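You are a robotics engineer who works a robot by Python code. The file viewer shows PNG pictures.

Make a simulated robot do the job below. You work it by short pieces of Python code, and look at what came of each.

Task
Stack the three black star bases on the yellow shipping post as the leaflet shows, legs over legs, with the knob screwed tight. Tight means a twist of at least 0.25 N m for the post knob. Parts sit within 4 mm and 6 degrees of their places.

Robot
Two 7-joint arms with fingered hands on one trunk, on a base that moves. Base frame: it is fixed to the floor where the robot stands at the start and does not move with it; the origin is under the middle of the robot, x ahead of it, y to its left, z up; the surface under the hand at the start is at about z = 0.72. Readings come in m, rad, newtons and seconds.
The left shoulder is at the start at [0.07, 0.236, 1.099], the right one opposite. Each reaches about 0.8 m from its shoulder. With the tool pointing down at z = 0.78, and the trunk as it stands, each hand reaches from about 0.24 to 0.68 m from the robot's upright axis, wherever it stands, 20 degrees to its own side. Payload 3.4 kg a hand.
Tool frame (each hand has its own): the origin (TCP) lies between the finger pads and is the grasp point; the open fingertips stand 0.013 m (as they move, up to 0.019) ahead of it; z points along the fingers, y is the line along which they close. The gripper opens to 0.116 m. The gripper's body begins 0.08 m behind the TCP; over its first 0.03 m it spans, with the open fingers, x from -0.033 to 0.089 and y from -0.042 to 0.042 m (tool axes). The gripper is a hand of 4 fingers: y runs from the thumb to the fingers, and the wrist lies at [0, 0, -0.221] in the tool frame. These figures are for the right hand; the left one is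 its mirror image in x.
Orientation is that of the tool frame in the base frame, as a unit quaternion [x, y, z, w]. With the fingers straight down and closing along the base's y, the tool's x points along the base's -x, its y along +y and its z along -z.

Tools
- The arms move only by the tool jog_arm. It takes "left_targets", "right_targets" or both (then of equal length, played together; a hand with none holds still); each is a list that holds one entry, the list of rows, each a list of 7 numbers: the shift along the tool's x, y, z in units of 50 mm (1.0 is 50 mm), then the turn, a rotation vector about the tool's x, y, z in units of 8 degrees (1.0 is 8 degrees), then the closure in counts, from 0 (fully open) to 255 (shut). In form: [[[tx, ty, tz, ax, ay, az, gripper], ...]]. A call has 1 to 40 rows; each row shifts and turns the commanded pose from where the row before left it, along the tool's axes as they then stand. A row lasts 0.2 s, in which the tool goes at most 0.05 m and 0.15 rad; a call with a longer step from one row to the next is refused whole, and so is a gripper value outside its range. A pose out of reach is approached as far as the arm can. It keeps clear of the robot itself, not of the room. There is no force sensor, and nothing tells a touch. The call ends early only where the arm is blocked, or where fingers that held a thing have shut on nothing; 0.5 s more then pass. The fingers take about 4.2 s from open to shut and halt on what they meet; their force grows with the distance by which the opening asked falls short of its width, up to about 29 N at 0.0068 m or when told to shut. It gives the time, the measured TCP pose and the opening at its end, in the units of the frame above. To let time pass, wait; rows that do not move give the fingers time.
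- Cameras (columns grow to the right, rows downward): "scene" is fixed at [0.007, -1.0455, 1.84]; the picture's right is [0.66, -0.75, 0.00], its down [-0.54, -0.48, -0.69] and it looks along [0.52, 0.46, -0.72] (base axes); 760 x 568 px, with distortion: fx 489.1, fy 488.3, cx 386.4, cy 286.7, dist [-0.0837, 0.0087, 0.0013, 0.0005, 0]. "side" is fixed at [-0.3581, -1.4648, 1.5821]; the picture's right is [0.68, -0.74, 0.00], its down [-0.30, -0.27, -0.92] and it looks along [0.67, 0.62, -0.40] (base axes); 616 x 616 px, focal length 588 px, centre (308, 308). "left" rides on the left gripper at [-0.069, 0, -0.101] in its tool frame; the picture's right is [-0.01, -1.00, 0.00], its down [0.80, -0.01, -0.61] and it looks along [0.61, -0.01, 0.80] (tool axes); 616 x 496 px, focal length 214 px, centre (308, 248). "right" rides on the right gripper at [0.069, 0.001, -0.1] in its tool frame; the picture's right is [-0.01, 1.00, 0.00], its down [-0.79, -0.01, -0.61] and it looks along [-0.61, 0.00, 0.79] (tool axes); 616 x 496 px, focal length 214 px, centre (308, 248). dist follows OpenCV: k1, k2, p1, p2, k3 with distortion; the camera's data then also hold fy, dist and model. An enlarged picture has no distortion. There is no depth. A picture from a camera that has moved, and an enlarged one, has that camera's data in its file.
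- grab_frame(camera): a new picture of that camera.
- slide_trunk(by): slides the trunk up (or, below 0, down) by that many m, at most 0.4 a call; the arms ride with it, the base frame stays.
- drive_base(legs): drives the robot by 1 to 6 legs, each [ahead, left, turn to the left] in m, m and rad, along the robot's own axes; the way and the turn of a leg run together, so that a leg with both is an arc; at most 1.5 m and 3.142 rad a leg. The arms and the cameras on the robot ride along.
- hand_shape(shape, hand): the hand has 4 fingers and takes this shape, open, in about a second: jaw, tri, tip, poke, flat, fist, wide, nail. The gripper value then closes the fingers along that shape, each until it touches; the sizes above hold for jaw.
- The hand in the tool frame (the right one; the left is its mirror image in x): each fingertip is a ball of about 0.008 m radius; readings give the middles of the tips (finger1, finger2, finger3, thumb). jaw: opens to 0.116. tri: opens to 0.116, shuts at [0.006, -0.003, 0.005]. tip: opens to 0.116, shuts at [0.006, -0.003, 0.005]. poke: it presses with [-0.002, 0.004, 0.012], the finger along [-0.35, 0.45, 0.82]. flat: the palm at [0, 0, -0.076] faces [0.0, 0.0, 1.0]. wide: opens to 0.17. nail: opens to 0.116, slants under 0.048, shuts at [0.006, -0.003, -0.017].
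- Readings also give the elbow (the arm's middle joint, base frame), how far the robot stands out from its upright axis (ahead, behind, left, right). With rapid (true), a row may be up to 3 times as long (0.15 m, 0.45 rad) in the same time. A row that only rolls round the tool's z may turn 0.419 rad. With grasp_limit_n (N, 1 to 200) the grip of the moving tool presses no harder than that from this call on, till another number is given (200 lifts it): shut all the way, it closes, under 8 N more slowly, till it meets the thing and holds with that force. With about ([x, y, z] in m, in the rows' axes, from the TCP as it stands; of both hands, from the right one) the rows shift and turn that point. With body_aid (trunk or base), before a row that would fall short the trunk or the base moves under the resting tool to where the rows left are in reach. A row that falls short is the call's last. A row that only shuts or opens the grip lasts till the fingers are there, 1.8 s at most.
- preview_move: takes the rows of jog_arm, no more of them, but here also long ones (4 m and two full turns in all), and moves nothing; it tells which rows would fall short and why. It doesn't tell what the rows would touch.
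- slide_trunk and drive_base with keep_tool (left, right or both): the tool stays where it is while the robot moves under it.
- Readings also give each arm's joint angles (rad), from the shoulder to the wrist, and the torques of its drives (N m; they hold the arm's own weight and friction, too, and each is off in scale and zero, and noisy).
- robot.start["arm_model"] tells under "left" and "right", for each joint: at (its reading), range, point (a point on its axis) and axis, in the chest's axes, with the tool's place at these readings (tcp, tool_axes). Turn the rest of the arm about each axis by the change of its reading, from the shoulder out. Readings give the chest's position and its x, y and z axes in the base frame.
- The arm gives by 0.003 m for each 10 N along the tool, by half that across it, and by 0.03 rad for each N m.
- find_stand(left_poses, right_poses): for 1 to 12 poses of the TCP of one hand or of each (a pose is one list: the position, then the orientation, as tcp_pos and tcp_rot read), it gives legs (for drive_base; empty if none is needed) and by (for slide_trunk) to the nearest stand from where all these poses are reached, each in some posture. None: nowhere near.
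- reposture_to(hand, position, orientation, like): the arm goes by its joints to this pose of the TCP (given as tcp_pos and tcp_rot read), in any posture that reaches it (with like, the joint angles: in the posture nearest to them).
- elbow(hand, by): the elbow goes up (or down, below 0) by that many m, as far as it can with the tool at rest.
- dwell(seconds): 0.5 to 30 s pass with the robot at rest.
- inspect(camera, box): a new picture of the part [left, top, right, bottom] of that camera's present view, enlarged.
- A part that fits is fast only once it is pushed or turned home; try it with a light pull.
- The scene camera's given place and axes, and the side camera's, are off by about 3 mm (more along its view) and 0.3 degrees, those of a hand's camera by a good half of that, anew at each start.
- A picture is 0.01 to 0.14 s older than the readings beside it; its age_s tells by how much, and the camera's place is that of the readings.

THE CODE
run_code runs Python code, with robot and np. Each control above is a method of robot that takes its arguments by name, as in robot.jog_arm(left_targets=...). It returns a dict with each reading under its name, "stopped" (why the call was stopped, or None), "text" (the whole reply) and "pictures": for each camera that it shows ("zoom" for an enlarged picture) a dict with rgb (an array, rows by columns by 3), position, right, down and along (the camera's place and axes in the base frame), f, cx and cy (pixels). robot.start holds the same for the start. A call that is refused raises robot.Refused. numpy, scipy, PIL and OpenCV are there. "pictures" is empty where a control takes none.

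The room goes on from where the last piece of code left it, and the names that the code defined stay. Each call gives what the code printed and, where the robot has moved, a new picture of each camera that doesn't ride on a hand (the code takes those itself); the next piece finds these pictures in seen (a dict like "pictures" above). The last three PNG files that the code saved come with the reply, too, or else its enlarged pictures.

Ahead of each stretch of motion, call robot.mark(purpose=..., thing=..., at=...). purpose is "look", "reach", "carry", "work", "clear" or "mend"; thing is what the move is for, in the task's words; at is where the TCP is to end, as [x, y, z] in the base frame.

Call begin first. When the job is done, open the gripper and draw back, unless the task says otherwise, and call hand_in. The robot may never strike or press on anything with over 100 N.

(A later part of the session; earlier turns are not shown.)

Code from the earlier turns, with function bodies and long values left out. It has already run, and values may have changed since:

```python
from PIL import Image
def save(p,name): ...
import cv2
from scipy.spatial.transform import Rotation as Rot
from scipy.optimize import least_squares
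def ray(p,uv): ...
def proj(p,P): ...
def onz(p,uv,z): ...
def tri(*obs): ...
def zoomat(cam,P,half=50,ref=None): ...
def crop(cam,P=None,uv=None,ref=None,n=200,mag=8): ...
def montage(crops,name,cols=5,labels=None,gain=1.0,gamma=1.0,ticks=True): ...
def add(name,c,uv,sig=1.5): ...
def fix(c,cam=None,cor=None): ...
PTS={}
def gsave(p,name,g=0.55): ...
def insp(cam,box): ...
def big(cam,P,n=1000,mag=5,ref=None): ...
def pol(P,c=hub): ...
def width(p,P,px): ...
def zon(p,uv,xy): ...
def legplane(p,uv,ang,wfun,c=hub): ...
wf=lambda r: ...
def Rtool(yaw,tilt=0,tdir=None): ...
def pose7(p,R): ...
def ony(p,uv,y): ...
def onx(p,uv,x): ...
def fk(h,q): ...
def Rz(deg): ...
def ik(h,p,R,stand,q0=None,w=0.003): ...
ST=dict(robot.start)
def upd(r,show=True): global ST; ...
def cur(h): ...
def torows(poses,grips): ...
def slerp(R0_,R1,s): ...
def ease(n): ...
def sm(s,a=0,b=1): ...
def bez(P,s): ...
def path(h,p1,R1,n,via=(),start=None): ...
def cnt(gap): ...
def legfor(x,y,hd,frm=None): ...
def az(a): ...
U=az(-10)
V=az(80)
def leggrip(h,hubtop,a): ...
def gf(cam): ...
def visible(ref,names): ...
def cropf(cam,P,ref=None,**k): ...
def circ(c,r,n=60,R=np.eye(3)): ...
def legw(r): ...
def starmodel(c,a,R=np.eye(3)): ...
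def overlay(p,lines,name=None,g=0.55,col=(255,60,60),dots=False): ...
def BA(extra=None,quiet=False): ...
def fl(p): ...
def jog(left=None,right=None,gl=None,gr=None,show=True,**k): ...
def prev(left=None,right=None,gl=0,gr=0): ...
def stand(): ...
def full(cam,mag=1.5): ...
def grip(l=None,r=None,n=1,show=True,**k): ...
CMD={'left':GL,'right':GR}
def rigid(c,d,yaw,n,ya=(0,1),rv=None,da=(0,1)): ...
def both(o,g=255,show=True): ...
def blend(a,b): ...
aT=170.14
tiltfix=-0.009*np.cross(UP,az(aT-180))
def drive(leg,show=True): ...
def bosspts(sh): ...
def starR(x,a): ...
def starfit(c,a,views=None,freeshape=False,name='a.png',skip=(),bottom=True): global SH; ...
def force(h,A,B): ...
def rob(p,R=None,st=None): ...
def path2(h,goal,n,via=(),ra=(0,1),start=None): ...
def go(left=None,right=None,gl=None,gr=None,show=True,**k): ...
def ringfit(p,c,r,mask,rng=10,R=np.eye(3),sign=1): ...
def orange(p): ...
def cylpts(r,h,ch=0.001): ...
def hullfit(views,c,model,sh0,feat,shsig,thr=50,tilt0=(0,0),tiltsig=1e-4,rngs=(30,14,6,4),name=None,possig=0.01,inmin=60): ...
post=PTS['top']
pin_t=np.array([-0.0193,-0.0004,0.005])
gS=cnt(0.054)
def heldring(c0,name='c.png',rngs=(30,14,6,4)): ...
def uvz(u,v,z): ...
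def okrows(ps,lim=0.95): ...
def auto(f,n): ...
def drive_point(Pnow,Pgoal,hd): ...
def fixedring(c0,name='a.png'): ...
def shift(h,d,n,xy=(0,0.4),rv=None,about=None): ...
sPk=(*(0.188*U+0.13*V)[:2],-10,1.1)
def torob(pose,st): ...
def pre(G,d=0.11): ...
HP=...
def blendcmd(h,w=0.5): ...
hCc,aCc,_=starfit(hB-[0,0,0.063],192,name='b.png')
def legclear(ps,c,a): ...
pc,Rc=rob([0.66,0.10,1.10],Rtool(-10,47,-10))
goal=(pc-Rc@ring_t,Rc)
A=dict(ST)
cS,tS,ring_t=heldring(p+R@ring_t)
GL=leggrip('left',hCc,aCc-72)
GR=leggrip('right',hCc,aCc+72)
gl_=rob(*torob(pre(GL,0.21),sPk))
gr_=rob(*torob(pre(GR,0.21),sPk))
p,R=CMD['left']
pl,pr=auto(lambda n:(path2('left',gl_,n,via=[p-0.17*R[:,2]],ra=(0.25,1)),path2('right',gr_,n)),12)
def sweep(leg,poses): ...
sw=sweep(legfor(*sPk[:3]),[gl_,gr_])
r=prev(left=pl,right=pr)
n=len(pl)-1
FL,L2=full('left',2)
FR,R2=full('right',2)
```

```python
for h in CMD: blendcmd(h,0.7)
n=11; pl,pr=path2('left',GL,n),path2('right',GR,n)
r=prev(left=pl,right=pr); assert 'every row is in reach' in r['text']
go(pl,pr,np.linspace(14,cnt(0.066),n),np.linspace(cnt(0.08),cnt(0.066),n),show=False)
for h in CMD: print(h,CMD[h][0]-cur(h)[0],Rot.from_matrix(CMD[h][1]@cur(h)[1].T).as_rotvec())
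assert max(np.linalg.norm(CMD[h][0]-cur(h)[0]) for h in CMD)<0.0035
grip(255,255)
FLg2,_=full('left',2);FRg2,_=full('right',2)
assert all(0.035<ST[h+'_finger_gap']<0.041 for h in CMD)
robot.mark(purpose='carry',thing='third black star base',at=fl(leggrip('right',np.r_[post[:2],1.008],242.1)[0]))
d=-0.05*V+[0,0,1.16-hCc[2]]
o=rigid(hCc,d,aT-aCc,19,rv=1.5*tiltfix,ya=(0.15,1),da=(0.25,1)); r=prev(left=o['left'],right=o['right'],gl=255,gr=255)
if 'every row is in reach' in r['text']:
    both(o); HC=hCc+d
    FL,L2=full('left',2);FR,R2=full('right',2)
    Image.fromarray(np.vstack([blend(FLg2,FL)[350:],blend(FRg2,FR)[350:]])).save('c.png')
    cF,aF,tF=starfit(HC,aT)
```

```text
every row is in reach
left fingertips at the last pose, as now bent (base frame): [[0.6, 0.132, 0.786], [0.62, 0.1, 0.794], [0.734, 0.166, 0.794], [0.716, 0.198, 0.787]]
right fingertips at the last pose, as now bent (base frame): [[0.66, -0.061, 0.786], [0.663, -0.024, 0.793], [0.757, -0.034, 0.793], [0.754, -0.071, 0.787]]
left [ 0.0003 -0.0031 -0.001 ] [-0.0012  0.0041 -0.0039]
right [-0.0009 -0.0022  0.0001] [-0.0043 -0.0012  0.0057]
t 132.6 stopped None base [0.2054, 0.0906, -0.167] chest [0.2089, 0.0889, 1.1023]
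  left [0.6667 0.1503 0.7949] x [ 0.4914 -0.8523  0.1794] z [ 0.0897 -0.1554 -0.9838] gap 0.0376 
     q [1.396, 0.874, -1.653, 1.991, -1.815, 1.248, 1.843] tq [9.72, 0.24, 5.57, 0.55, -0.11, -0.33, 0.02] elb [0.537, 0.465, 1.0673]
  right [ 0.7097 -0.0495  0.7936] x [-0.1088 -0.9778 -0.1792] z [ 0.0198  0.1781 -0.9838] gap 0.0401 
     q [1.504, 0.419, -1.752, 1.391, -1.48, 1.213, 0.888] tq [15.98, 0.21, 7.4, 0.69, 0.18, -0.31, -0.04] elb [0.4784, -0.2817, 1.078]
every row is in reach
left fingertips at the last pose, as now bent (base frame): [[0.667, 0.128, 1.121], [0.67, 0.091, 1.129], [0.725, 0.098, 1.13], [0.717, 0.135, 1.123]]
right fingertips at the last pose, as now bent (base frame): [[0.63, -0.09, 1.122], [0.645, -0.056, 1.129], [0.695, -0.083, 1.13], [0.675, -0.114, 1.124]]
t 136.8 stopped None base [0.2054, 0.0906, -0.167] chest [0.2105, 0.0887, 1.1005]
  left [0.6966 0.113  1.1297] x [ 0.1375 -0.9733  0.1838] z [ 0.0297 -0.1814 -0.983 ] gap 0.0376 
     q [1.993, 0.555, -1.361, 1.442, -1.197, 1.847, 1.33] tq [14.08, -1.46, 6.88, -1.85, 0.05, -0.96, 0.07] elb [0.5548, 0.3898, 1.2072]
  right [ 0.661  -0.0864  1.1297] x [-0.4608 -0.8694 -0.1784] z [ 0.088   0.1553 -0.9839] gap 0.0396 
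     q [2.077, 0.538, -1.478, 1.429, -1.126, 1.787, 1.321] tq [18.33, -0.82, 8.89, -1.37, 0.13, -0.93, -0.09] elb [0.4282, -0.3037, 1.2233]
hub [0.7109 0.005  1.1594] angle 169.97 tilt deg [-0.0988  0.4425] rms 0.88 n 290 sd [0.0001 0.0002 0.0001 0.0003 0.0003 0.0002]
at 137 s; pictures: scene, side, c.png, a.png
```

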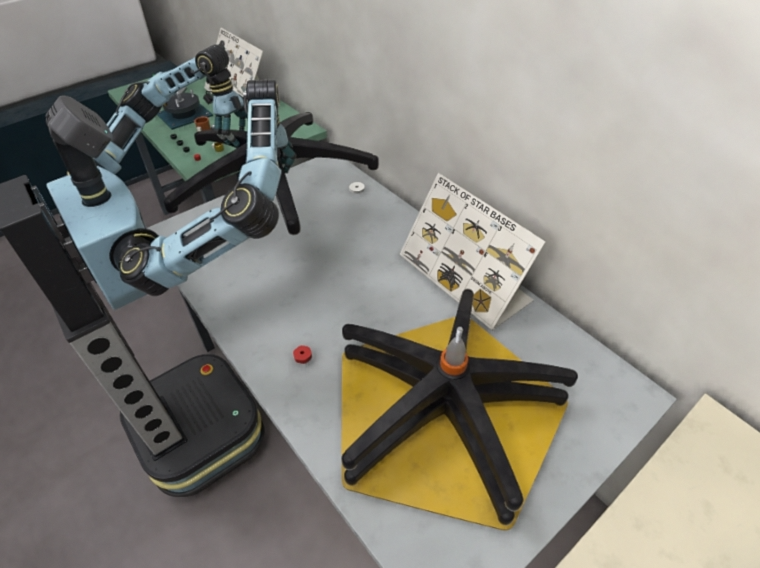

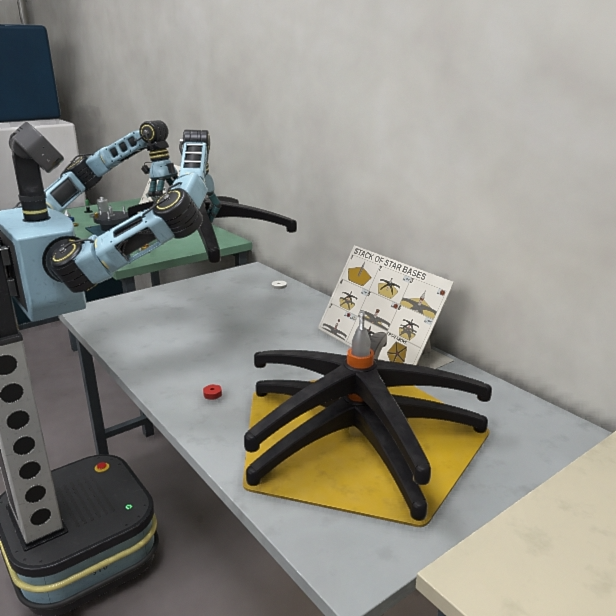

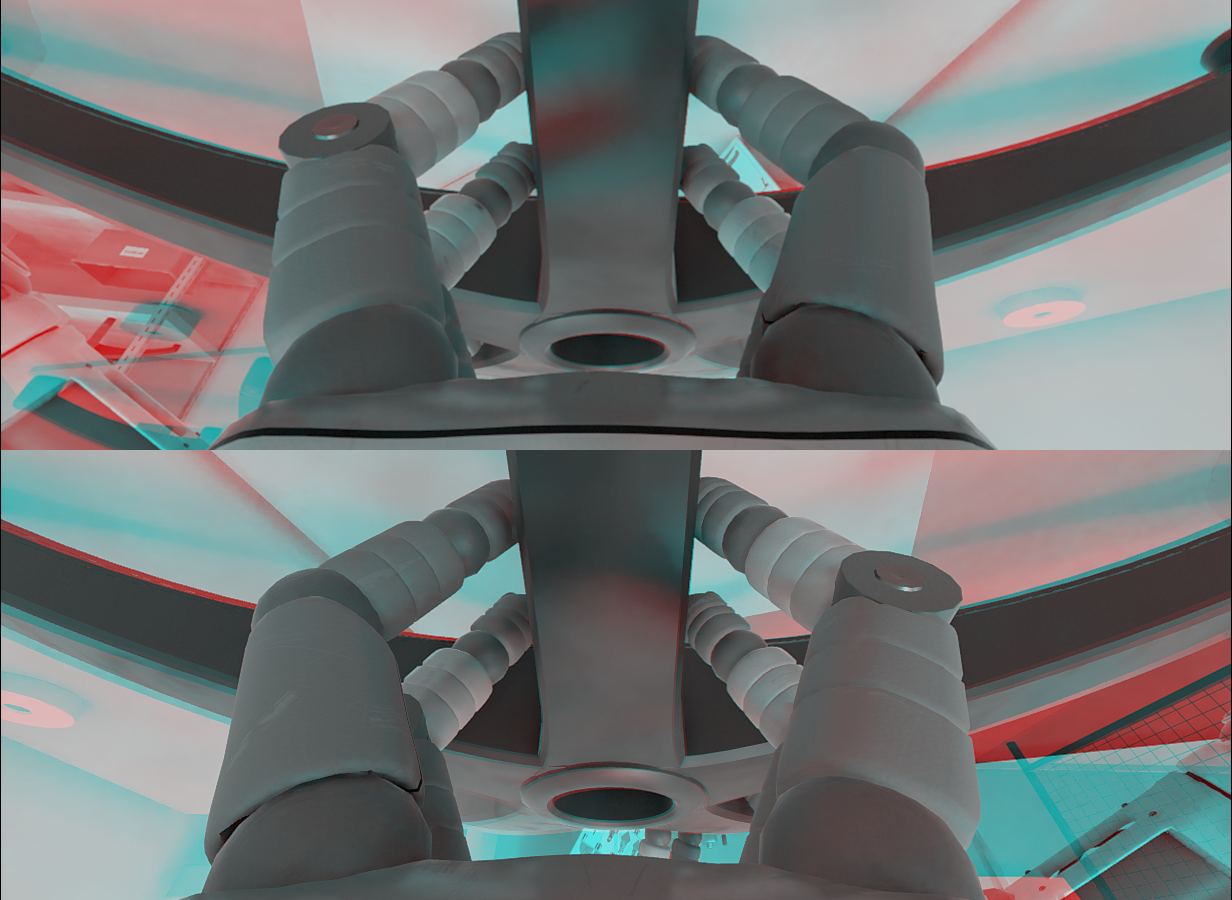

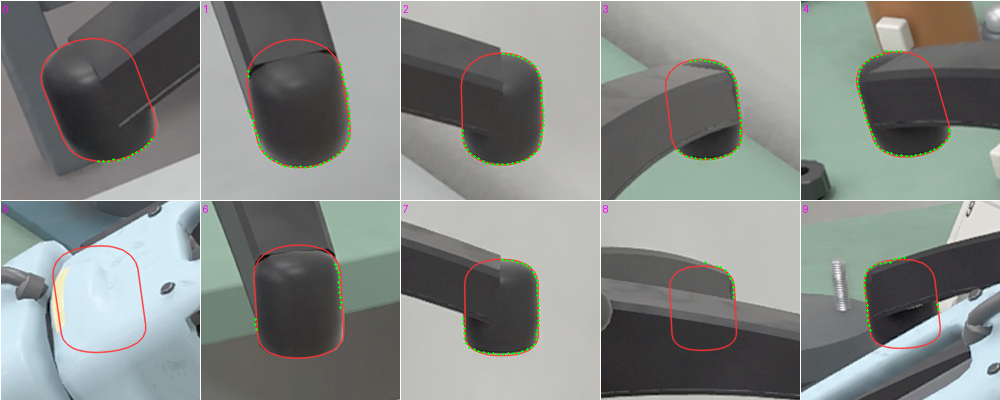

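```python
dd=Rz(-9.6).T@(post-cF)*0.99
Q,t=drive([float(dd[0]),float(dd[1]),0.0],show=False); HC=Q@cF+t; aC=aF+np.degrees(np.arctan2(Q[1,0],Q[0,0])); print(HC,aC,post)
cF,aF,tF=starfit(HC,aC,skip=(1,),name='b.png')
assert np.linalg.norm(cF-HC)<0.003 and np.linalg.norm((cF-post)[:2])<0.02 and np.linalg.norm(tF)<0.02
tg=np.r_[post[:2],1.02]
o=rigid(cF,tg-cF,aT-aF,15,ya=(0,0.3),rv=-tF,da=(0,0.28)); r=prev(left=o['left'],right=o['right'],gl=255,gr=255)
if 'every row is in reach' in r['text']:
    both(o)
    cF,aF,tF=starfit(tg,aT); print('err',cF-tg)
```

```text
[ 0.584  -0.7428  1.1594] 169.28292829528004 [ 0.5913 -0.7453  1.0492]
hub [ 0.5834 -0.7428  1.1593] angle 169.18 tilt deg [-0.1497  0.3207] rms 0.78 n 377 sd [0.0001 0.0001 0.0001 0.0002 0.0002 0.0001]
every row is in reach
left fingertips at the last pose, as now bent (base frame): [[0.547, -0.624, 0.982], [0.55, -0.661, 0.99], [0.605, -0.653, 0.991], [0.597, -0.617, 0.984]]
right fingertips at the last pose, as now bent (base frame): [[0.51, -0.842, 0.982], [0.525, -0.808, 0.989], [0.575, -0.834, 0.99], [0.555, -0.866, 0.984]]
t 145.3 stopped None base [0.0809, -0.6544, -0.181] chest [0.0842, -0.6553, 1.1003]
  left [ 0.5751 -0.6388  0.9912] x [ 0.1394 -0.9739  0.179 ] z [ 0.0408 -0.175  -0.9837] gap 0.0379 
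     q [1.761, 0.689, -1.466, 1.726, -1.374, 1.588, 1.389] tq [13.95, -0.72, 7.66, -1.61, -0.11, -0.44, -0.08] elb [0.4384, -0.3252, 1.1474]
  right [ 0.541  -0.8381  0.9899] x [-0.4566 -0.8703 -0.1848] z [ 0.0879  0.1625 -0.9828] gap 0.0396 
     q [1.845, 0.663, -1.58, 1.695, -1.302, 1.518, 1.347] tq [17.48, -0.25, 9.48, -1.07, -0.25, -0.82, -0.02] elb [0.3008, -1.0816, 1.1639]
hub [ 0.5893 -0.7455  1.02  ] angle 170.23 tilt deg [0.2532 0.1666] rms 0.91 n 334 sd [0.0001 0.0001 0.0001 0.0002 0.0003 0.0001]
err [-0.002  -0.0002  0.    ]
at 145 s; pictures: scene, side, b.png, a.png
```

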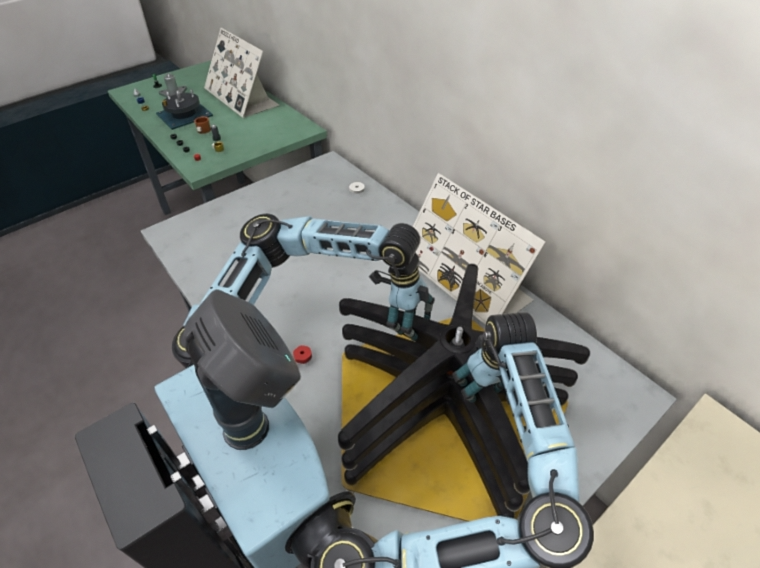

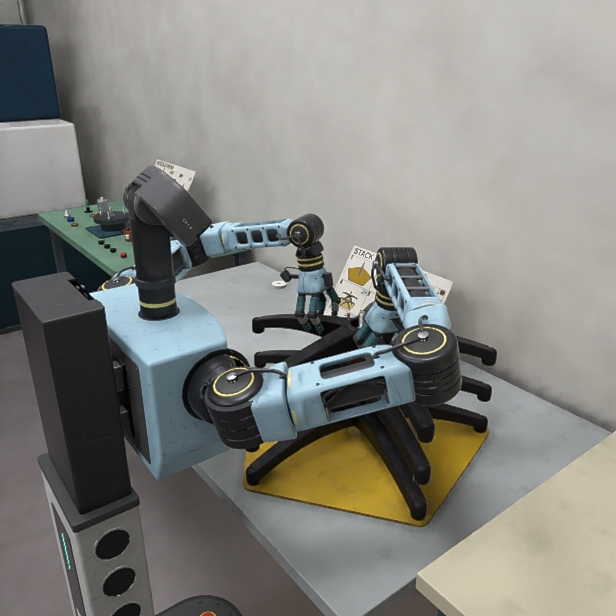

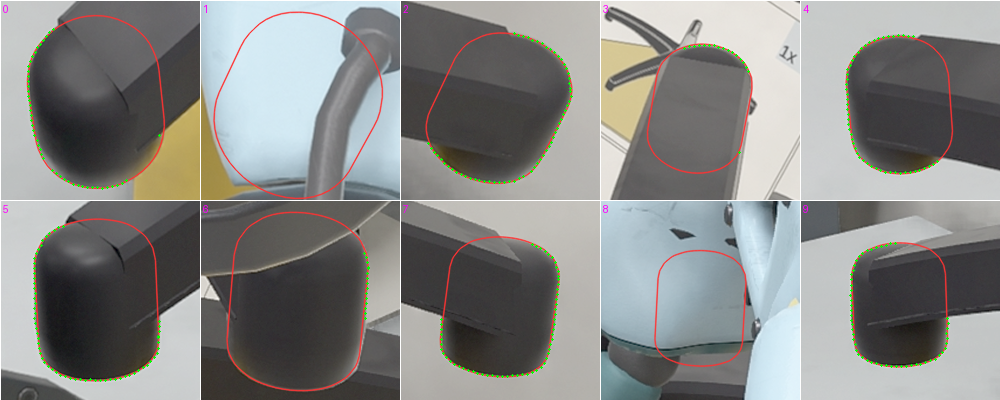

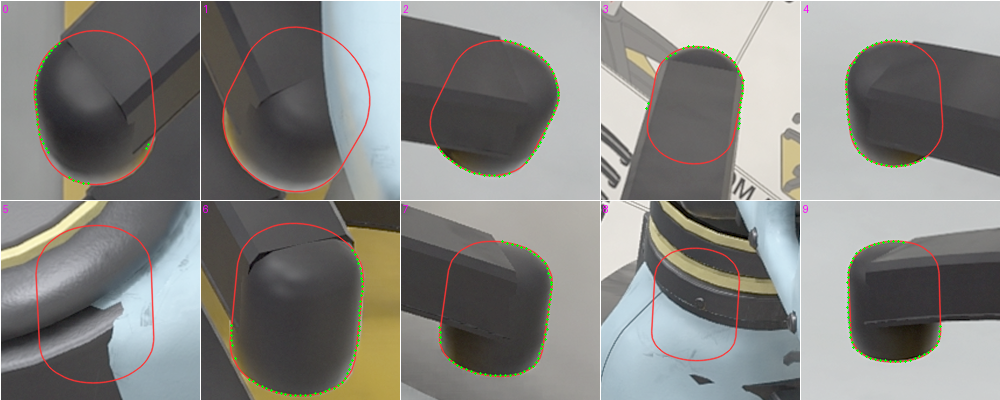

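```python
A=dict(ST); tg=np.r_[post[:2],1.0067]
both(rigid(cF,tg-cF,0,5,ya=(0,0.5),rv=-tF,da=(0,0.5)),show=False)
for h in CMD: print(h,force(h,A,ST),cur(h)[0])
cF,aF,tF=starfit(tg,aT); print('err',cF-tg)
c1=fix(cropf('scene',cF,n=500,mag=9)); c2=cropf('left',cF,gf('left'),n=500,mag=5); c3=cropf('right',cF,gf('right'),n=500,mag=5)
Image.fromarray(np.hstack([overlay(c1,[circ(cF,0.0245),circ(post,0.005)]),overlay(c2,[]),overlay(c3,[])])).save('b.png')
```

```text
left [-3.27 -1.1  -3.5  -0.35 -0.58  0.12] [ 0.5771 -0.6372  0.9786]
right [-1.64  1.15 -1.57  0.14 -0.43  0.02] [ 0.5426 -0.8385  0.9783]
hub [ 0.5916 -0.7451  1.0081] angle 170.08 tilt deg [-0.0305 -0.155 ] rms 0.96 n 328 sd [0.0001 0.0001 0.0001 0.0002 0.0003 0.0002]
err [0.0002 0.0001 0.0014]
at 147 s; pictures: scene, side, a.png, b.png
```

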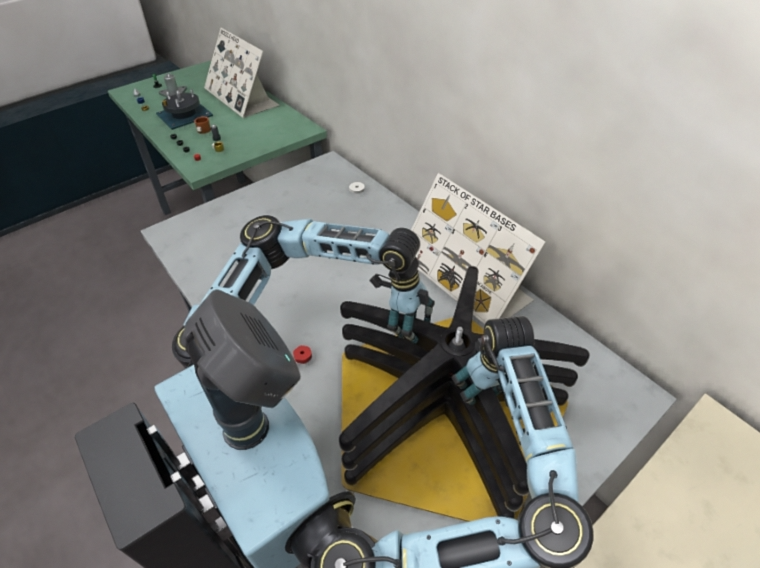

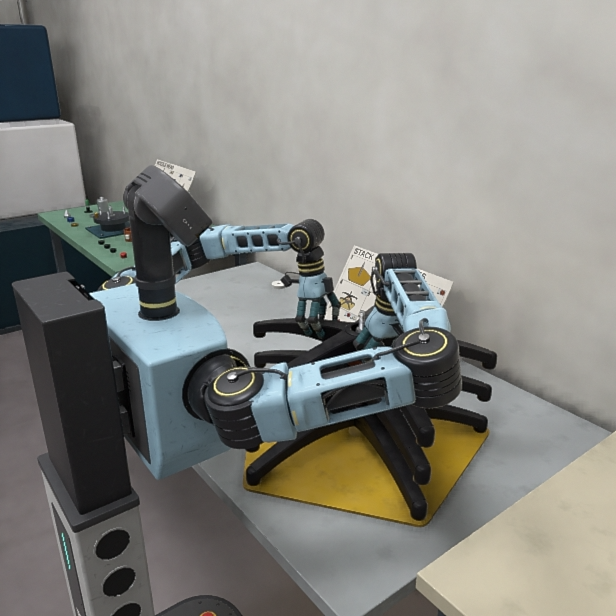

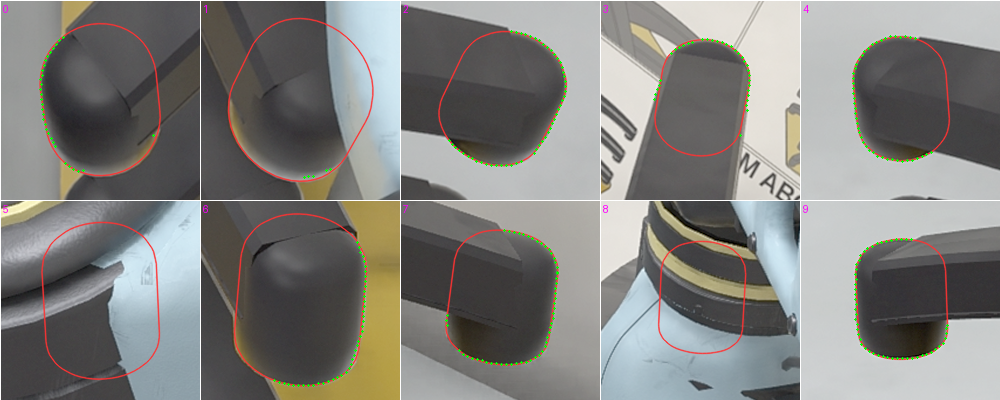

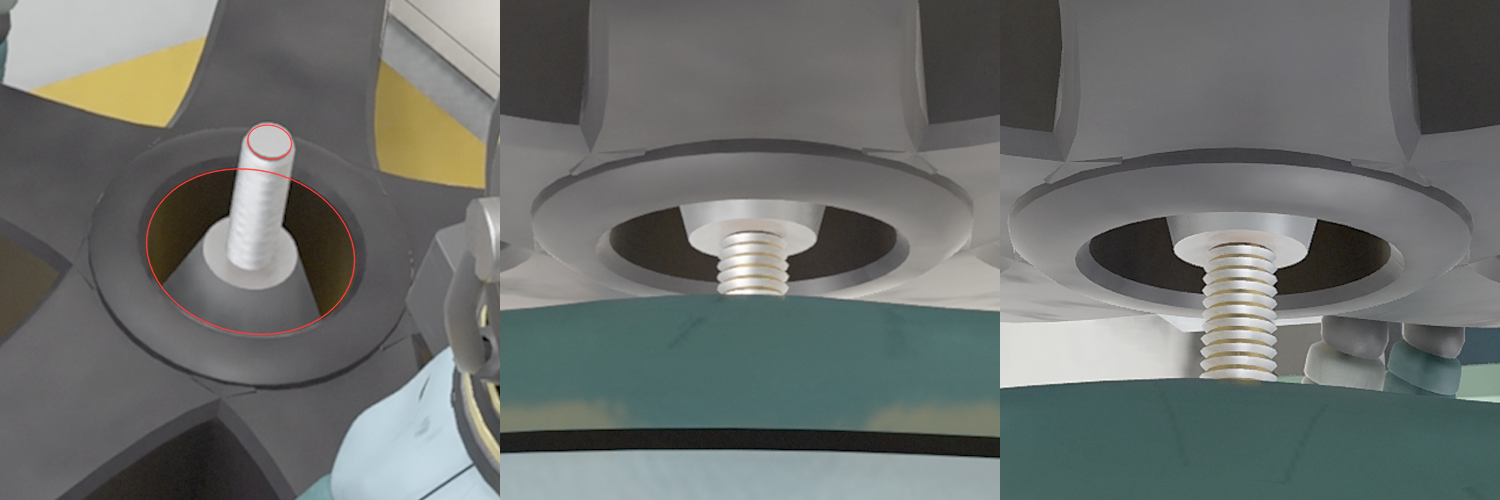

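```python
s4=(*(0.285*U+0.15*V)[:2],-40,1.1)
TLp=rob([0.50,0.44,1.05],Rtool(26,40,26))
TRp=rob(*torob((np.r_[PTS['knob'][:2],1.085],Rtool(-31)),s4)); print(torob(TRp,stand())[0])
pl,pr=auto(lambda n:(path2('left',TLp,n,via=[CMD['left'][0]-0.15*CMD['left'][1][:,2]],ra=(0.24,1)),path2('right',TRp,n,via=[CMD['right'][0]-0.14*CMD['right'][1][:,2]],ra=(0.24,1))),18); n=len(pl)-1
print(n,legclear(pl,cF,aT-72),legclear(pr,cF,aT+72))
print([round(float(min(np.hypot(*(p_+R_@h-post)[:2]) for h in HP*[-1,1,1])),3) for p_,R_ in pr])
print(sweep(legfor(*s4[:3]),[TLp,TRp]))
r=prev(left=pl,right=pr)
assert 'every row is in reach' in r['text'] and min(legclear(pl,cF,aT-72)+legclear(pr,cF,aT+72))>0.005
robot.mark(purpose='clear',thing='third black star base',at=fl(TLp[0]))
grip(cnt(0.07),cnt(0.07),show=False); print(ST['left_finger_gap'],ST['right_finger_gap'])
assert min(ST['left_finger_gap'],ST['right_finger_gap'])>0.06
go(pl,pr,np.linspace(cnt(0.07),0,n),cnt(0.07),show=False)
robot.mark(purpose='reach',thing='white washer',at=fl(PTS['washer']))
upd(robot.hand_shape(shape='tip',hand='left'),False)
drive(legfor(*s4[:3]))
c3F,a3F,t3F=starfit(cF,aT)
FL,L2=full('left',2);FR,R2=full('right',2)
Image.fromarray(np.vstack([overlay(fix(FL),[circ(PTS['washer'],0.03)],g=.8)[:500],overlay(fix(FR),[circ(PTS['knob'],0.026)],g=.8)[:600]])).save('b.png')
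WV=[cropf('left',PTS['washer']-[0,0,.006],L2,mag=5,n=400)]+[cropf(c,PTS['washer']-[0,0,.006],n=400,mag=8) for c in('scene','side')]
KV=[cropf('right',PTS['knob']-[0,0,.01],R2,mag=6,n=400)]+[cropf(c,PTS['knob']-[0,0,.01],n=400,mag=10) for c in('scene','side')]
montage(WV+KV,'c.png',cols=3)
```

```text
[ 0.4068 -0.244   1.085 ]
25 [0.007, 0.007, 0.007, 0.007, 0.007, 0.007, 0.011, 0.02, 0.029, 0.04, 0.05, 0.059, 0.067, 0.075, 0.083, 0.089, 0.094, 0.1, 0.107, 0.11, 0.115, 0.12, 0.126, 0.13, 0.129, 0.129] [0.007, 0.007, 0.007, 0.008, 0.008, 0.008, 0.012, 0.02, 0.03, 0.04, 0.049, 0.058, 0.068, 0.076, 0.083, 0.089, 0.095, 0.099, 0.102, 0.104, 0.106, 0.106, 0.107, 0.108, 0.108, 0.109]
[0.067, 0.067, 0.068, 0.069, 0.07, 0.073, 0.076, 0.08, 0.085, 0.091, 0.098, 0.095, 0.095, 0.097, 0.103, 0.112, 0.124, 0.139, 0.155, 0.17, 0.175, 0.181, 0.187, 0.192, 0.196, 0.197]
[0.1973 0.1774 0.1601 0.1463 0.1369 0.133  0.1324 0.1266 0.127  0.1335 0.1452 0.1611 0.18   0.1962 0.213  0.2322 0.2531 0.2754 0.2987 0.3228 0.3475]
every row is in reach
left fingertips at the last pose, as now bent (base frame): [[0.649, -0.339, 1.035], [0.678, -0.333, 1.059], [0.663, -0.28, 1.059], [0.636, -0.29, 1.036]]
right fingertips at the last pose, as now bent (base frame): [[0.456, -0.996, 1.081], [0.418, -0.997, 1.081], [0.42, -0.941, 1.081], [0.457, -0.945, 1.082]]
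0.0701 0.0696
t 159.5 stopped None base [0.3104, 0.0948, -0.711] chest [0.3103, 0.0886, 1.1003]
  left [0.9776 0.0975 1.0508] x [ 0.7408 -0.1978  0.6419] z [ 0.6221 -0.1585 -0.7668] gap 0.1161 
     q [1.833, 1.496, -1.449, 2.023, -1.958, 1.503, 2.505] tq [5.28, -2.53, 4.93, -1.39, -0.34, -0.35, -0.01] elb [0.7281, 0.4016, 1.1155]
  right [ 0.46   -0.3627  1.0843] x [ 0.8486 -0.529   0.0022] z [ 0.0055  0.0047 -1.    ] gap 0.0696 
     q [2.07, 1.009, -1.513, 1.843, -1.159, 1.943, -0.801] tq [11.15, -2.04, 6.01, -0.63, -0.03, -0.14, 0.01] elb [0.1801, -0.3907, 1.1838]
turn [-30.3668 -30.1656 -30.4484 -30.2356]
hub [ 0.5914 -0.7453  1.0082] angle 170.04 tilt deg [ 0.0106 -0.0299] rms 0.85 n 420 sd [0.0001 0.     0.0001 0.0002 0.0002 0.0001]
at 159 s; pictures: scene, side, a.png, b.png, c.png
```

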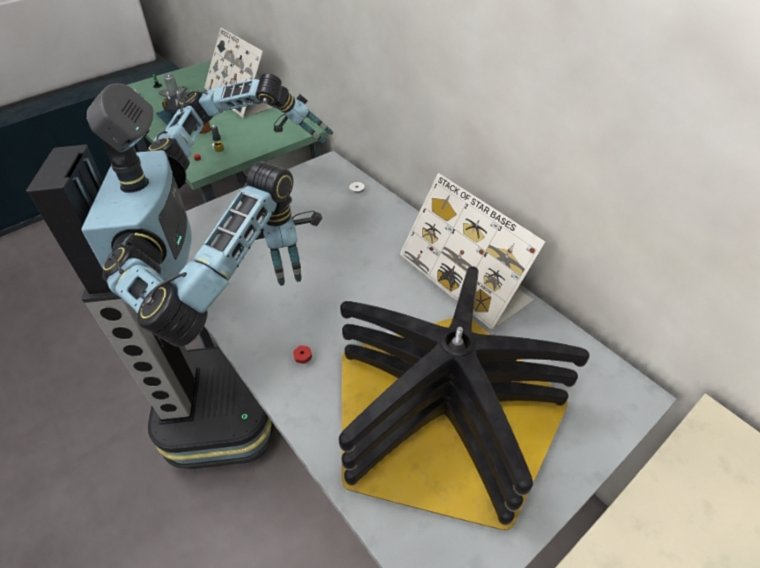

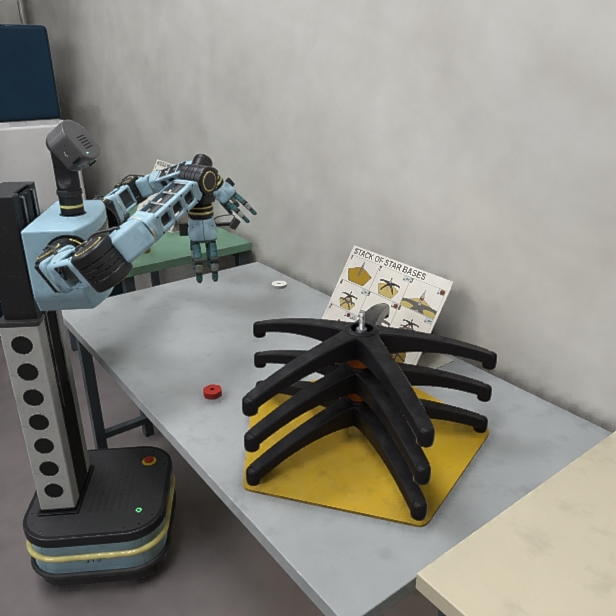

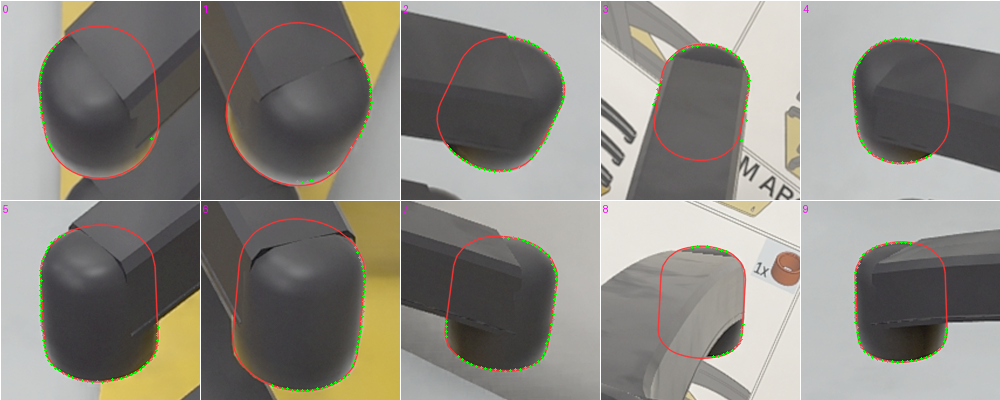

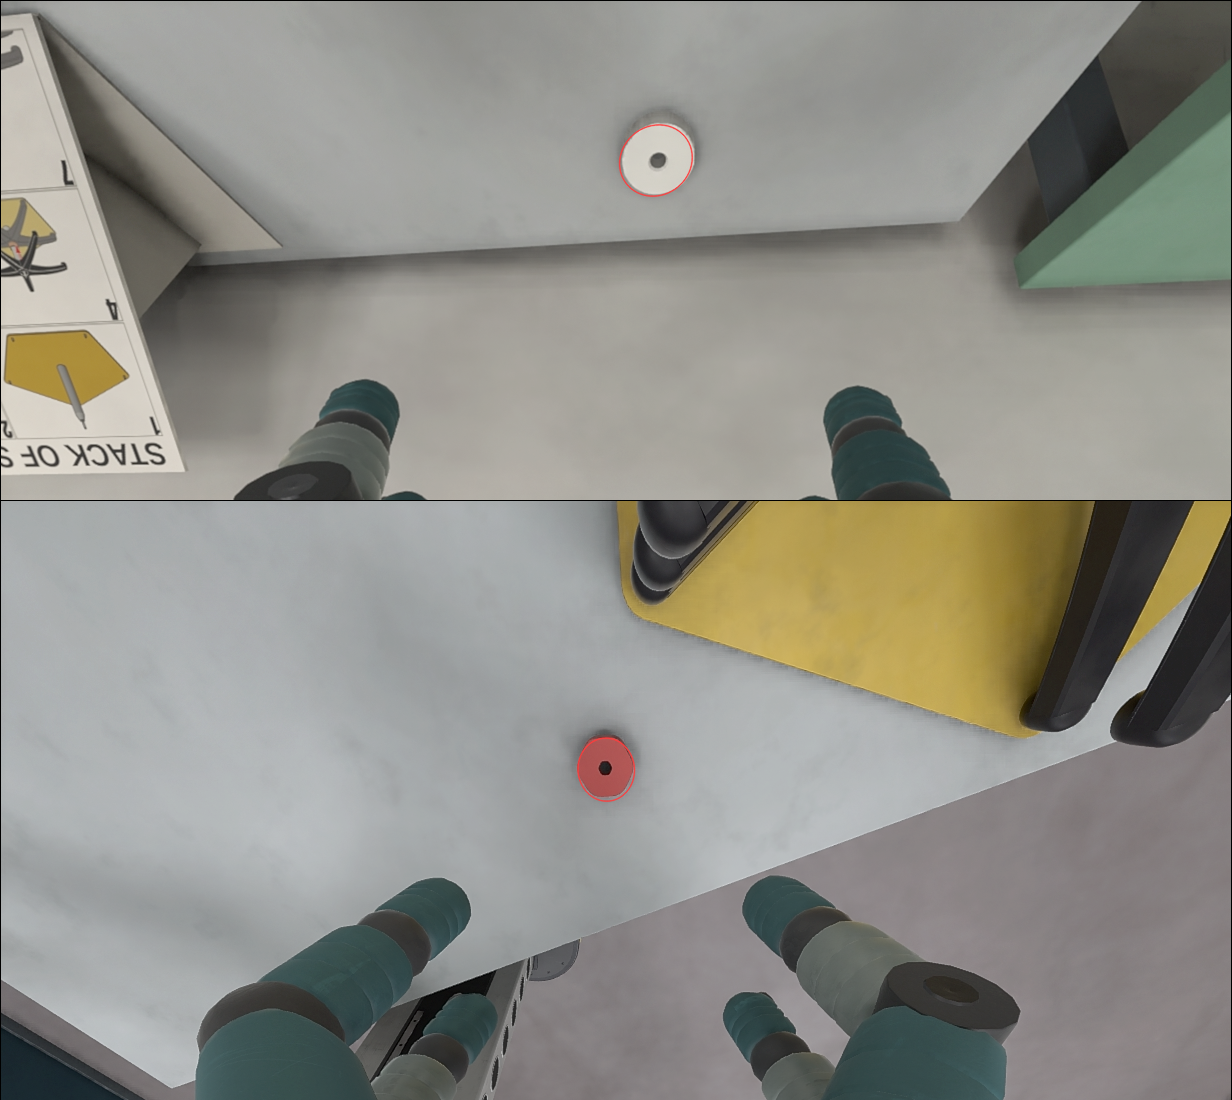

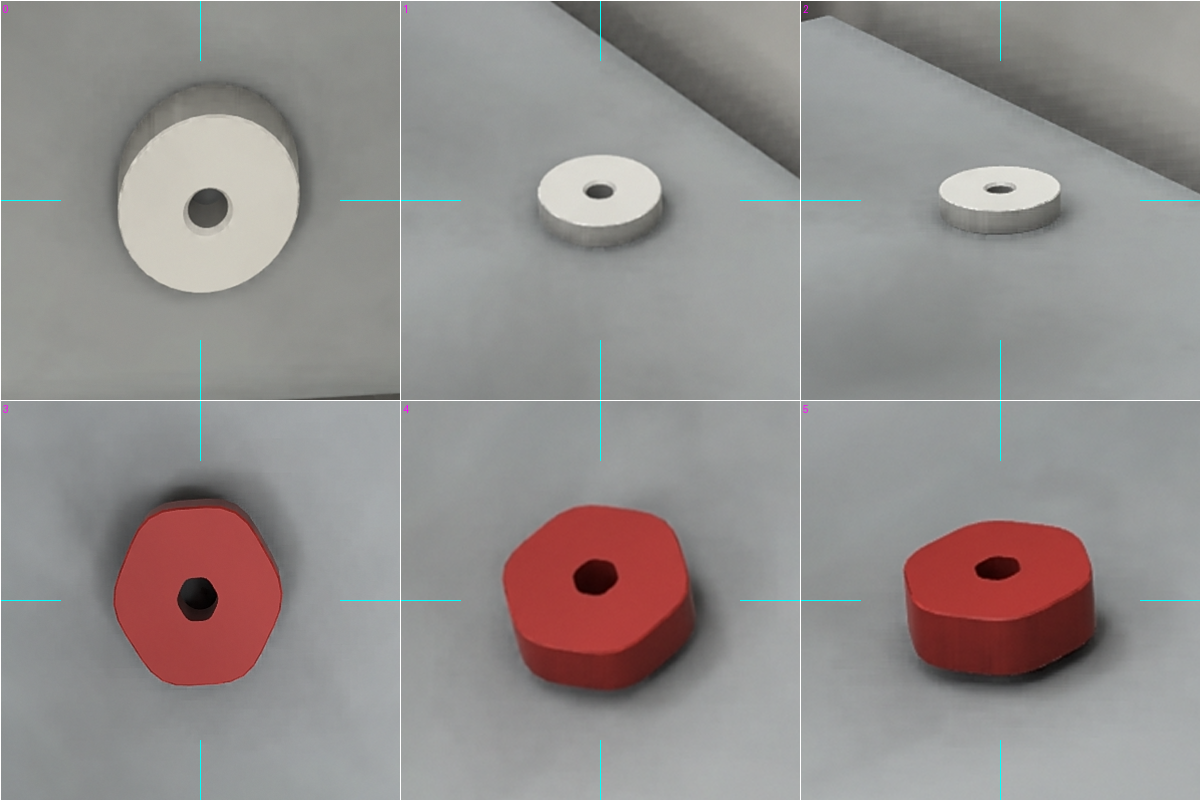

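```python
def hexpts(ang,af,h,fr):
    rc=(af/2-fr)/np.cos(np.pi/6); P=[]
    for k in range(6):
        a=ang+k*np.pi/3
        for t in np.linspace(-np.pi/6,np.pi/6,7): P.append([rc*np.cos(a)+fr*np.cos(a+t),rc*np.sin(a)+fr*np.sin(a+t),0])
    P=np.array(P); return np.vstack([P,P-[0,0,h]])
def red(p):
    a=p['rgb'].astype(np.float32); return cv2.GaussianBlur((a[...,0]-a[...,1])/(a[...,0]+a[...,1]+20)*400,(0,0),0.8)
cK,_,shK=hullfit([fix(v) for v in KV],PTS['knob'],hexpts,[-0.02,0.048,0.019,0.01],red,[0.1,0.003,0.003,0.004],rngs=(10,6,4),name='a.png')
add('knob',KV[0],(197.5,199.5)); add('washer',WV[0],(208,211))
print(tri((fix(WV[0]),(208,211)),(fix(WV[1]),(199.5,190)),(fix(WV[2]),(200,187.5))),PTS['washer'])
print('thick',(234-211)/ (WV[2]['f']/2.2)/np.cos(np.radians(21)))
```

```text
top centre [ 0.4621 -0.3496  0.743 ] tilt deg [ 0.0001 -0.0002] shape [0.0129 0.0485 0.0174 0.0154] med res 0.55 [101, 120, 120]
(array([1.1491, 0.0919, 0.7333]), array([0.0008, 0.0008, 0.0011])) [1.1475 0.0899 0.7347]
thick 0.011512306006379284
at 159 s; pictures: a.png
```

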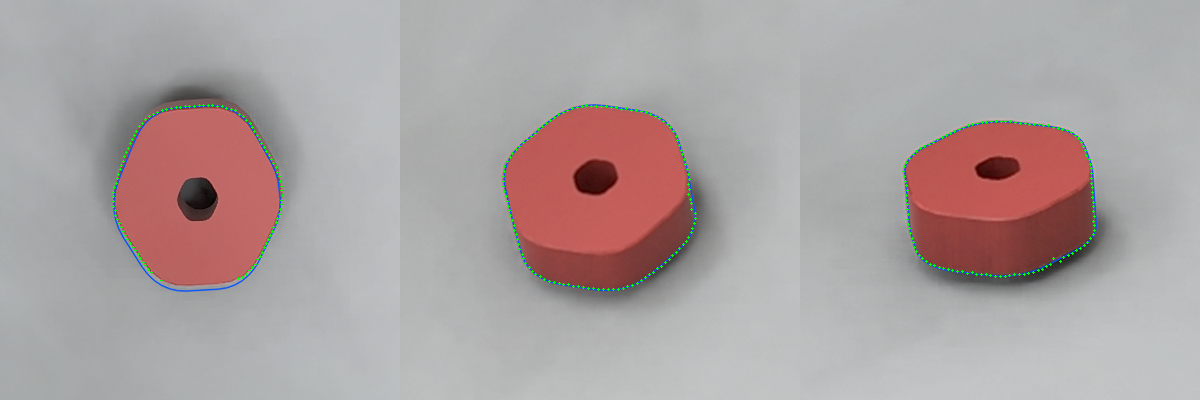

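```python
for h in CMD: blendcmd(h,0.7)
cW=np.array([1.148,0.0905,0.7338]); RgW=Rtool(-13,40,-13)
gW=(np.r_[cW[:2],0.7305+0.025]-RgW@pin_t,RgW)
RgK=Rtool(30); gK=(np.r_[cK[:2],0.7395+0.03],RgK)
pl,pr=auto(lambda n:(path2('left',gW,n,via=[gW[0]+[-0.02,0,0.18]]),path2('right',gK,n,via=[gK[0]+[0,0,0.2]],ra=(0,0.6))),14); n=len(pl)-1
legtop=np.r_[PTS['pin1'][:2],0.945]
print(n,[round(float(min(np.hypot(np.hypot(*(p_+R_@h-legtop)[:2]),max((p_+R_@h)[2]-0.945,0)) for h in HP*[-1,1,1])),3) for p_,R_ in pr])
r=prev(left=pl,right=pr); assert 'every row is in reach' in r['text']
robot.mark(purpose='reach',thing='white washer and post knob',at=fl(gW[0]-[0,0,0.025]))
go(pl,pr,np.clip(np.linspace(8,130,n),0,cnt(0.076)),cnt(0.062))
FL,L2=full('left',2);FR,R2=full('right',2)
Image.fromarray(np.vstack([overlay(fix(FL),[circ(cW,0.03),circ(cW-[0,0,0.012],0.03)],g=.8)[100:600],overlay(fix(FR),[hexpts(*shK)[:42]+cK],g=.8)[100:650]])).save('b.png')
wv=cropf('left',cW-[0,0,.006],L2,mag=5,n=700); overlay(fix(wv),[],'a.png',g=1)
kv=cropf('right',cK-[0,0,.006],R2,mag=4,n=500); cK2,_,shK2=hullfit([fix(kv)],cK,hexpts,shK,red,[0.1,1e-6,0.002,0.004],rngs=(20,10,6,4),name='c.png')
```

```text
17 [0.159, 0.156, 0.147, 0.134, 0.118, 0.1, 0.081, 0.065, 0.059, 0.062, 0.065, 0.065, 0.066, 0.066, 0.066, 0.066, 0.066, 0.066]
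every row is in reach
left fingertips at the last pose, as now bent (base frame): [[1.133, 0.028, 0.756], [1.161, 0.021, 0.781], [1.192, 0.15, 0.78], [1.163, 0.156, 0.756]]
right fingertips at the last pose, as now bent (base frame): [[0.5, -0.375, 0.764], [0.467, -0.394, 0.764], [0.424, -0.32, 0.764], [0.457, -0.3, 0.765]]
t 163.6 stopped None base [0.3103, 0.0947, -0.711] chest [0.3115, 0.09, 1.1006]
  left [1.1585 0.0912 0.7716] x [ 0.7502 -0.1737  0.638 ] z [ 0.6214 -0.1449 -0.77  ] gap 0.0769 
     q [1.293, 1.005, -1.681, 0.986, -2.009, 0.616, 2.356] tq [10.66, 1.48, 3.86, -0.98, -0.16, -0.31, 0.04] elb [0.7836, 0.2844, 1.0518]
  right [ 0.4623 -0.3467  0.7687] x [0.8668 0.4986 0.0024] z [ 0.0014  0.0024 -1.    ] gap 0.0608 
     q [1.475, 1.084, -1.82, 2.059, -1.773, 1.293, -1.794] tq [10.63, 0.97, 6.15, 1.22, -0.08, -0.1, -0.02] elb [0.1766, -0.4043, 1.0799]
top centre [ 0.463  -0.35    0.7442] tilt deg [ 0.0001 -0.0001] shape [0.0045 0.0485 0.0168 0.0151] med res 0.31 [109]
at 164 s; pictures: scene, side, b.png, a.png, c.png
```

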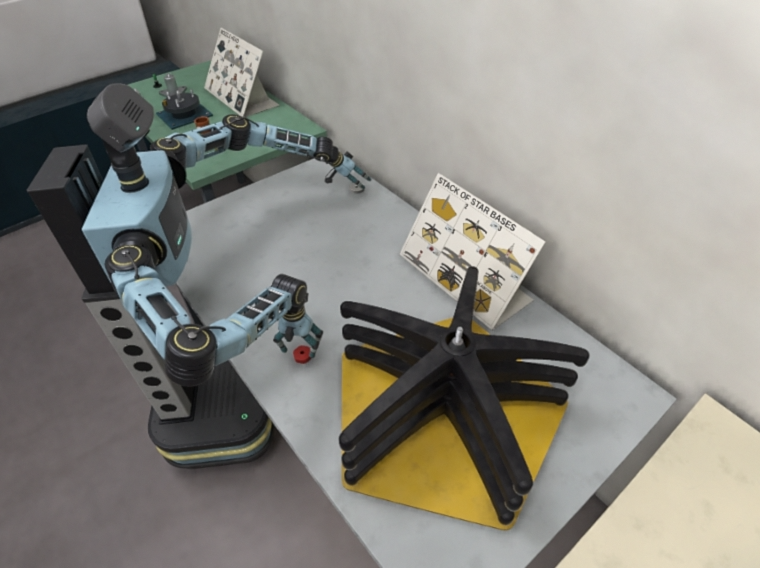

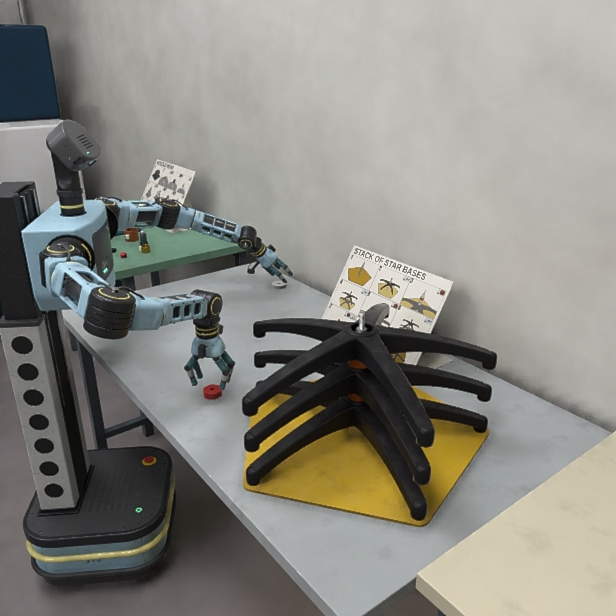

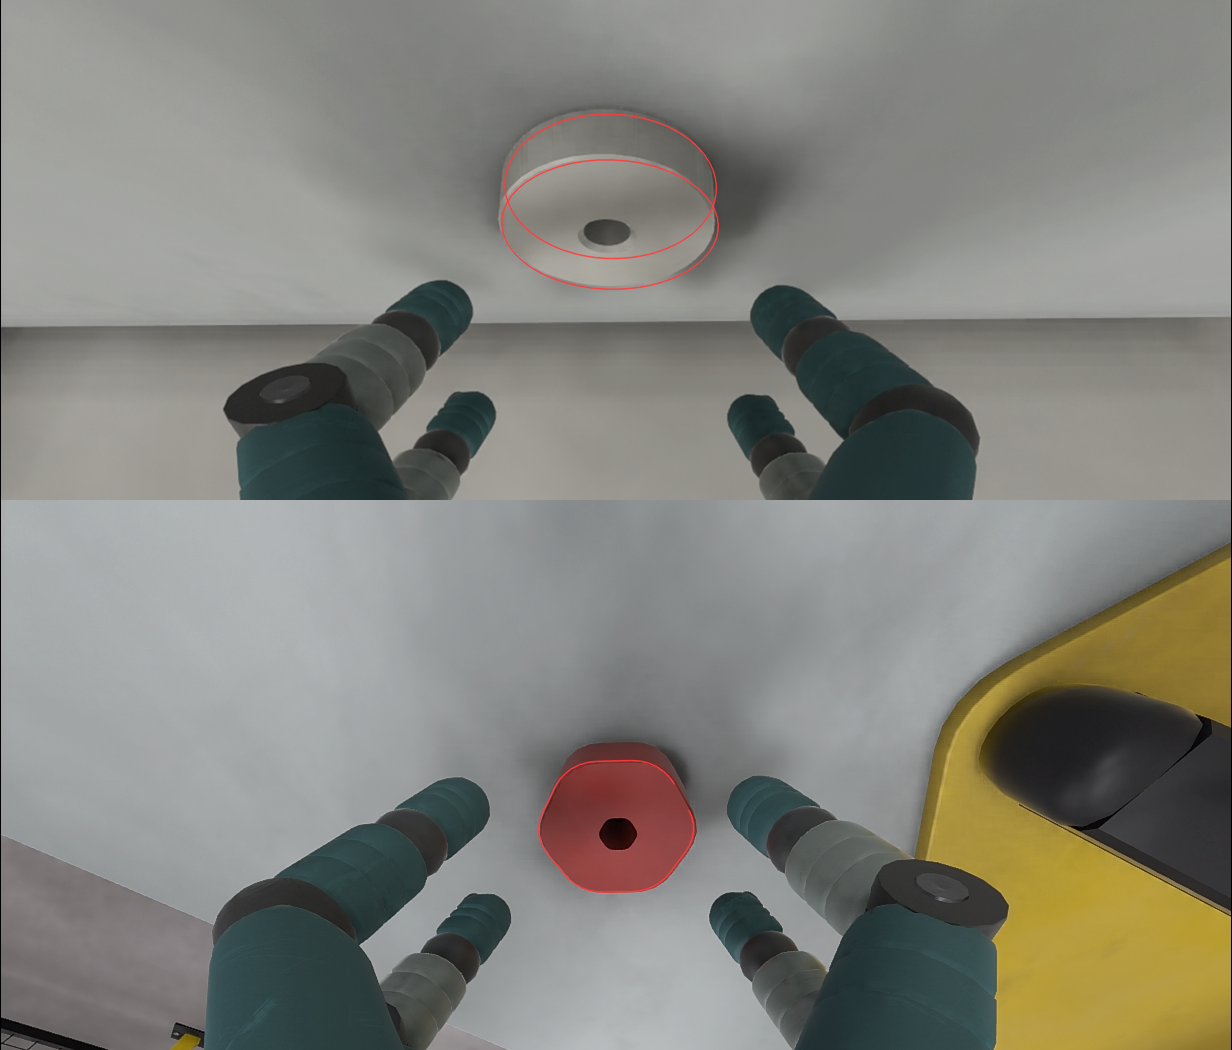

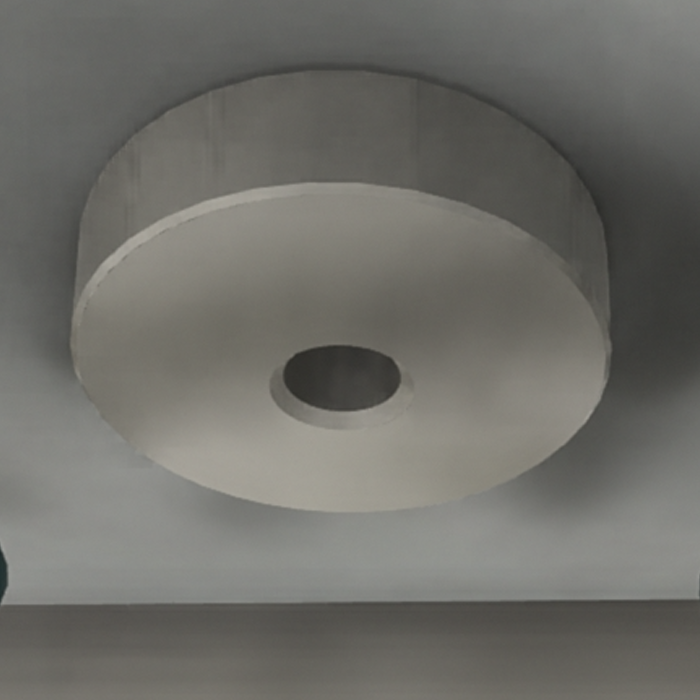

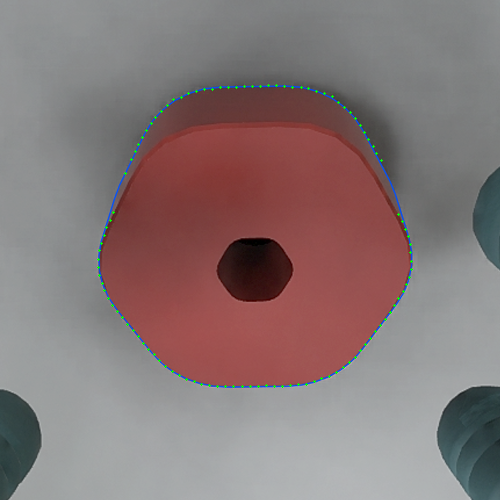

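```python
def washerfit(p,left,right,far,nearbot,neartop,c0,tilt=False):
    def res(x):
        Rr=Rot.from_rotvec([x[4],x[5],0]).as_matrix(); c=c0+x[:3]
        uv=proj(p,cylpts(0.03,x[3],0.0007)@Rr.T+c); e=proj(p,circ([0,0,-0.0007],0.03,145)@Rr.T+c)
        return np.r_[uv[:,0].min()-left,uv[:,0].max()-right,uv[:,1].max()-far,uv[:,1].min()-nearbot,e[:,1].min()-neartop,(x[3]-0.012)/0.001,x[4:6]/(0.03 if tilt else 1e-4)]
    s=least_squares(res,[0,0,0,0.012,0,0],x_scale=0.001); print('washer',c0+s.x[:3],'h',s.x[3],'tilt',np.degrees(s.x[4:]),s.fun); return c0+s.x[:3],np.r_[s.x[4:],0]
cW,_=washerfit(fix(wv),70,612,512,70,183,cW)
p,R=cur('left'); tips=np.array(ST['left_fingertips'])[[0,3]].mean(0); print(tips)
dL=cW-[0,0,0.0028]-(p+R@np.array([-0.0193,0,0.005])); print('dL',dL)
p,R=cur('right'); dR=(cK2-[0,0,0.009])-(p+R@np.array([0,0,0.005])); print('dR',dR)
go(shift('left',dL,5,xy=(0,0.6)),shift('right',dR,5,xy=(0,0.6)),cnt(0.076),cnt(0.062))
FL,L2=full('left',2);FR,R2=full('right',2)
Image.fromarray(np.vstack([overlay(fix(FL),[],g=.8)[200:600],overlay(fix(FR),[],g=.8)[200:650]])).save('b.png')
montage([cropf(c,P_,n=400,mag=8) for P_ in (cW,cK) for c in('scene','side')],'a.png',cols=4,ticks=False)
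```

```text
washer [1.1476 0.0898 0.7333] h 0.01322897786934042 tilt [0.     0.0002] [ 0.4584 -0.4667  1.0647  0.1332 -0.7867  1.229   0.0079  0.0406]
[-0.0188  0.      0.0047]
dL [ 0.0005 -0.0041 -0.0249]
dR [ 0.0006 -0.0033 -0.0285]
t 165.2 stopped None base [0.3103, 0.0947, -0.711] chest [0.3115, 0.0899, 1.1006]
  left [1.1587 0.0842 0.7474] x [ 0.747  -0.1738  0.6417] z [ 0.624  -0.1497 -0.7669] gap 0.0769 
     q [1.241, 0.944, -1.679, 0.899, -2.002, 0.564, 2.354] tq [10.99, 1.93, 3.34, -1.13, -0.16, -0.29, 0.05] elb [0.7814, 0.2682, 1.0381]
  right [ 0.4637 -0.3519  0.7419] x [0.8668 0.4986 0.0024] z [ 0.0014  0.0024 -1.    ] gap 0.0608 
     q [1.417, 1.058, -1.845, 2.005, -1.82, 1.234, -1.803] tq [10.03, 1.28, 5.99, 1.6, -0.1, -0.17, -0.04] elb [0.1786, -0.404, 1.0695]
at 165 s; pictures: scene, side, b.png, a.png
```

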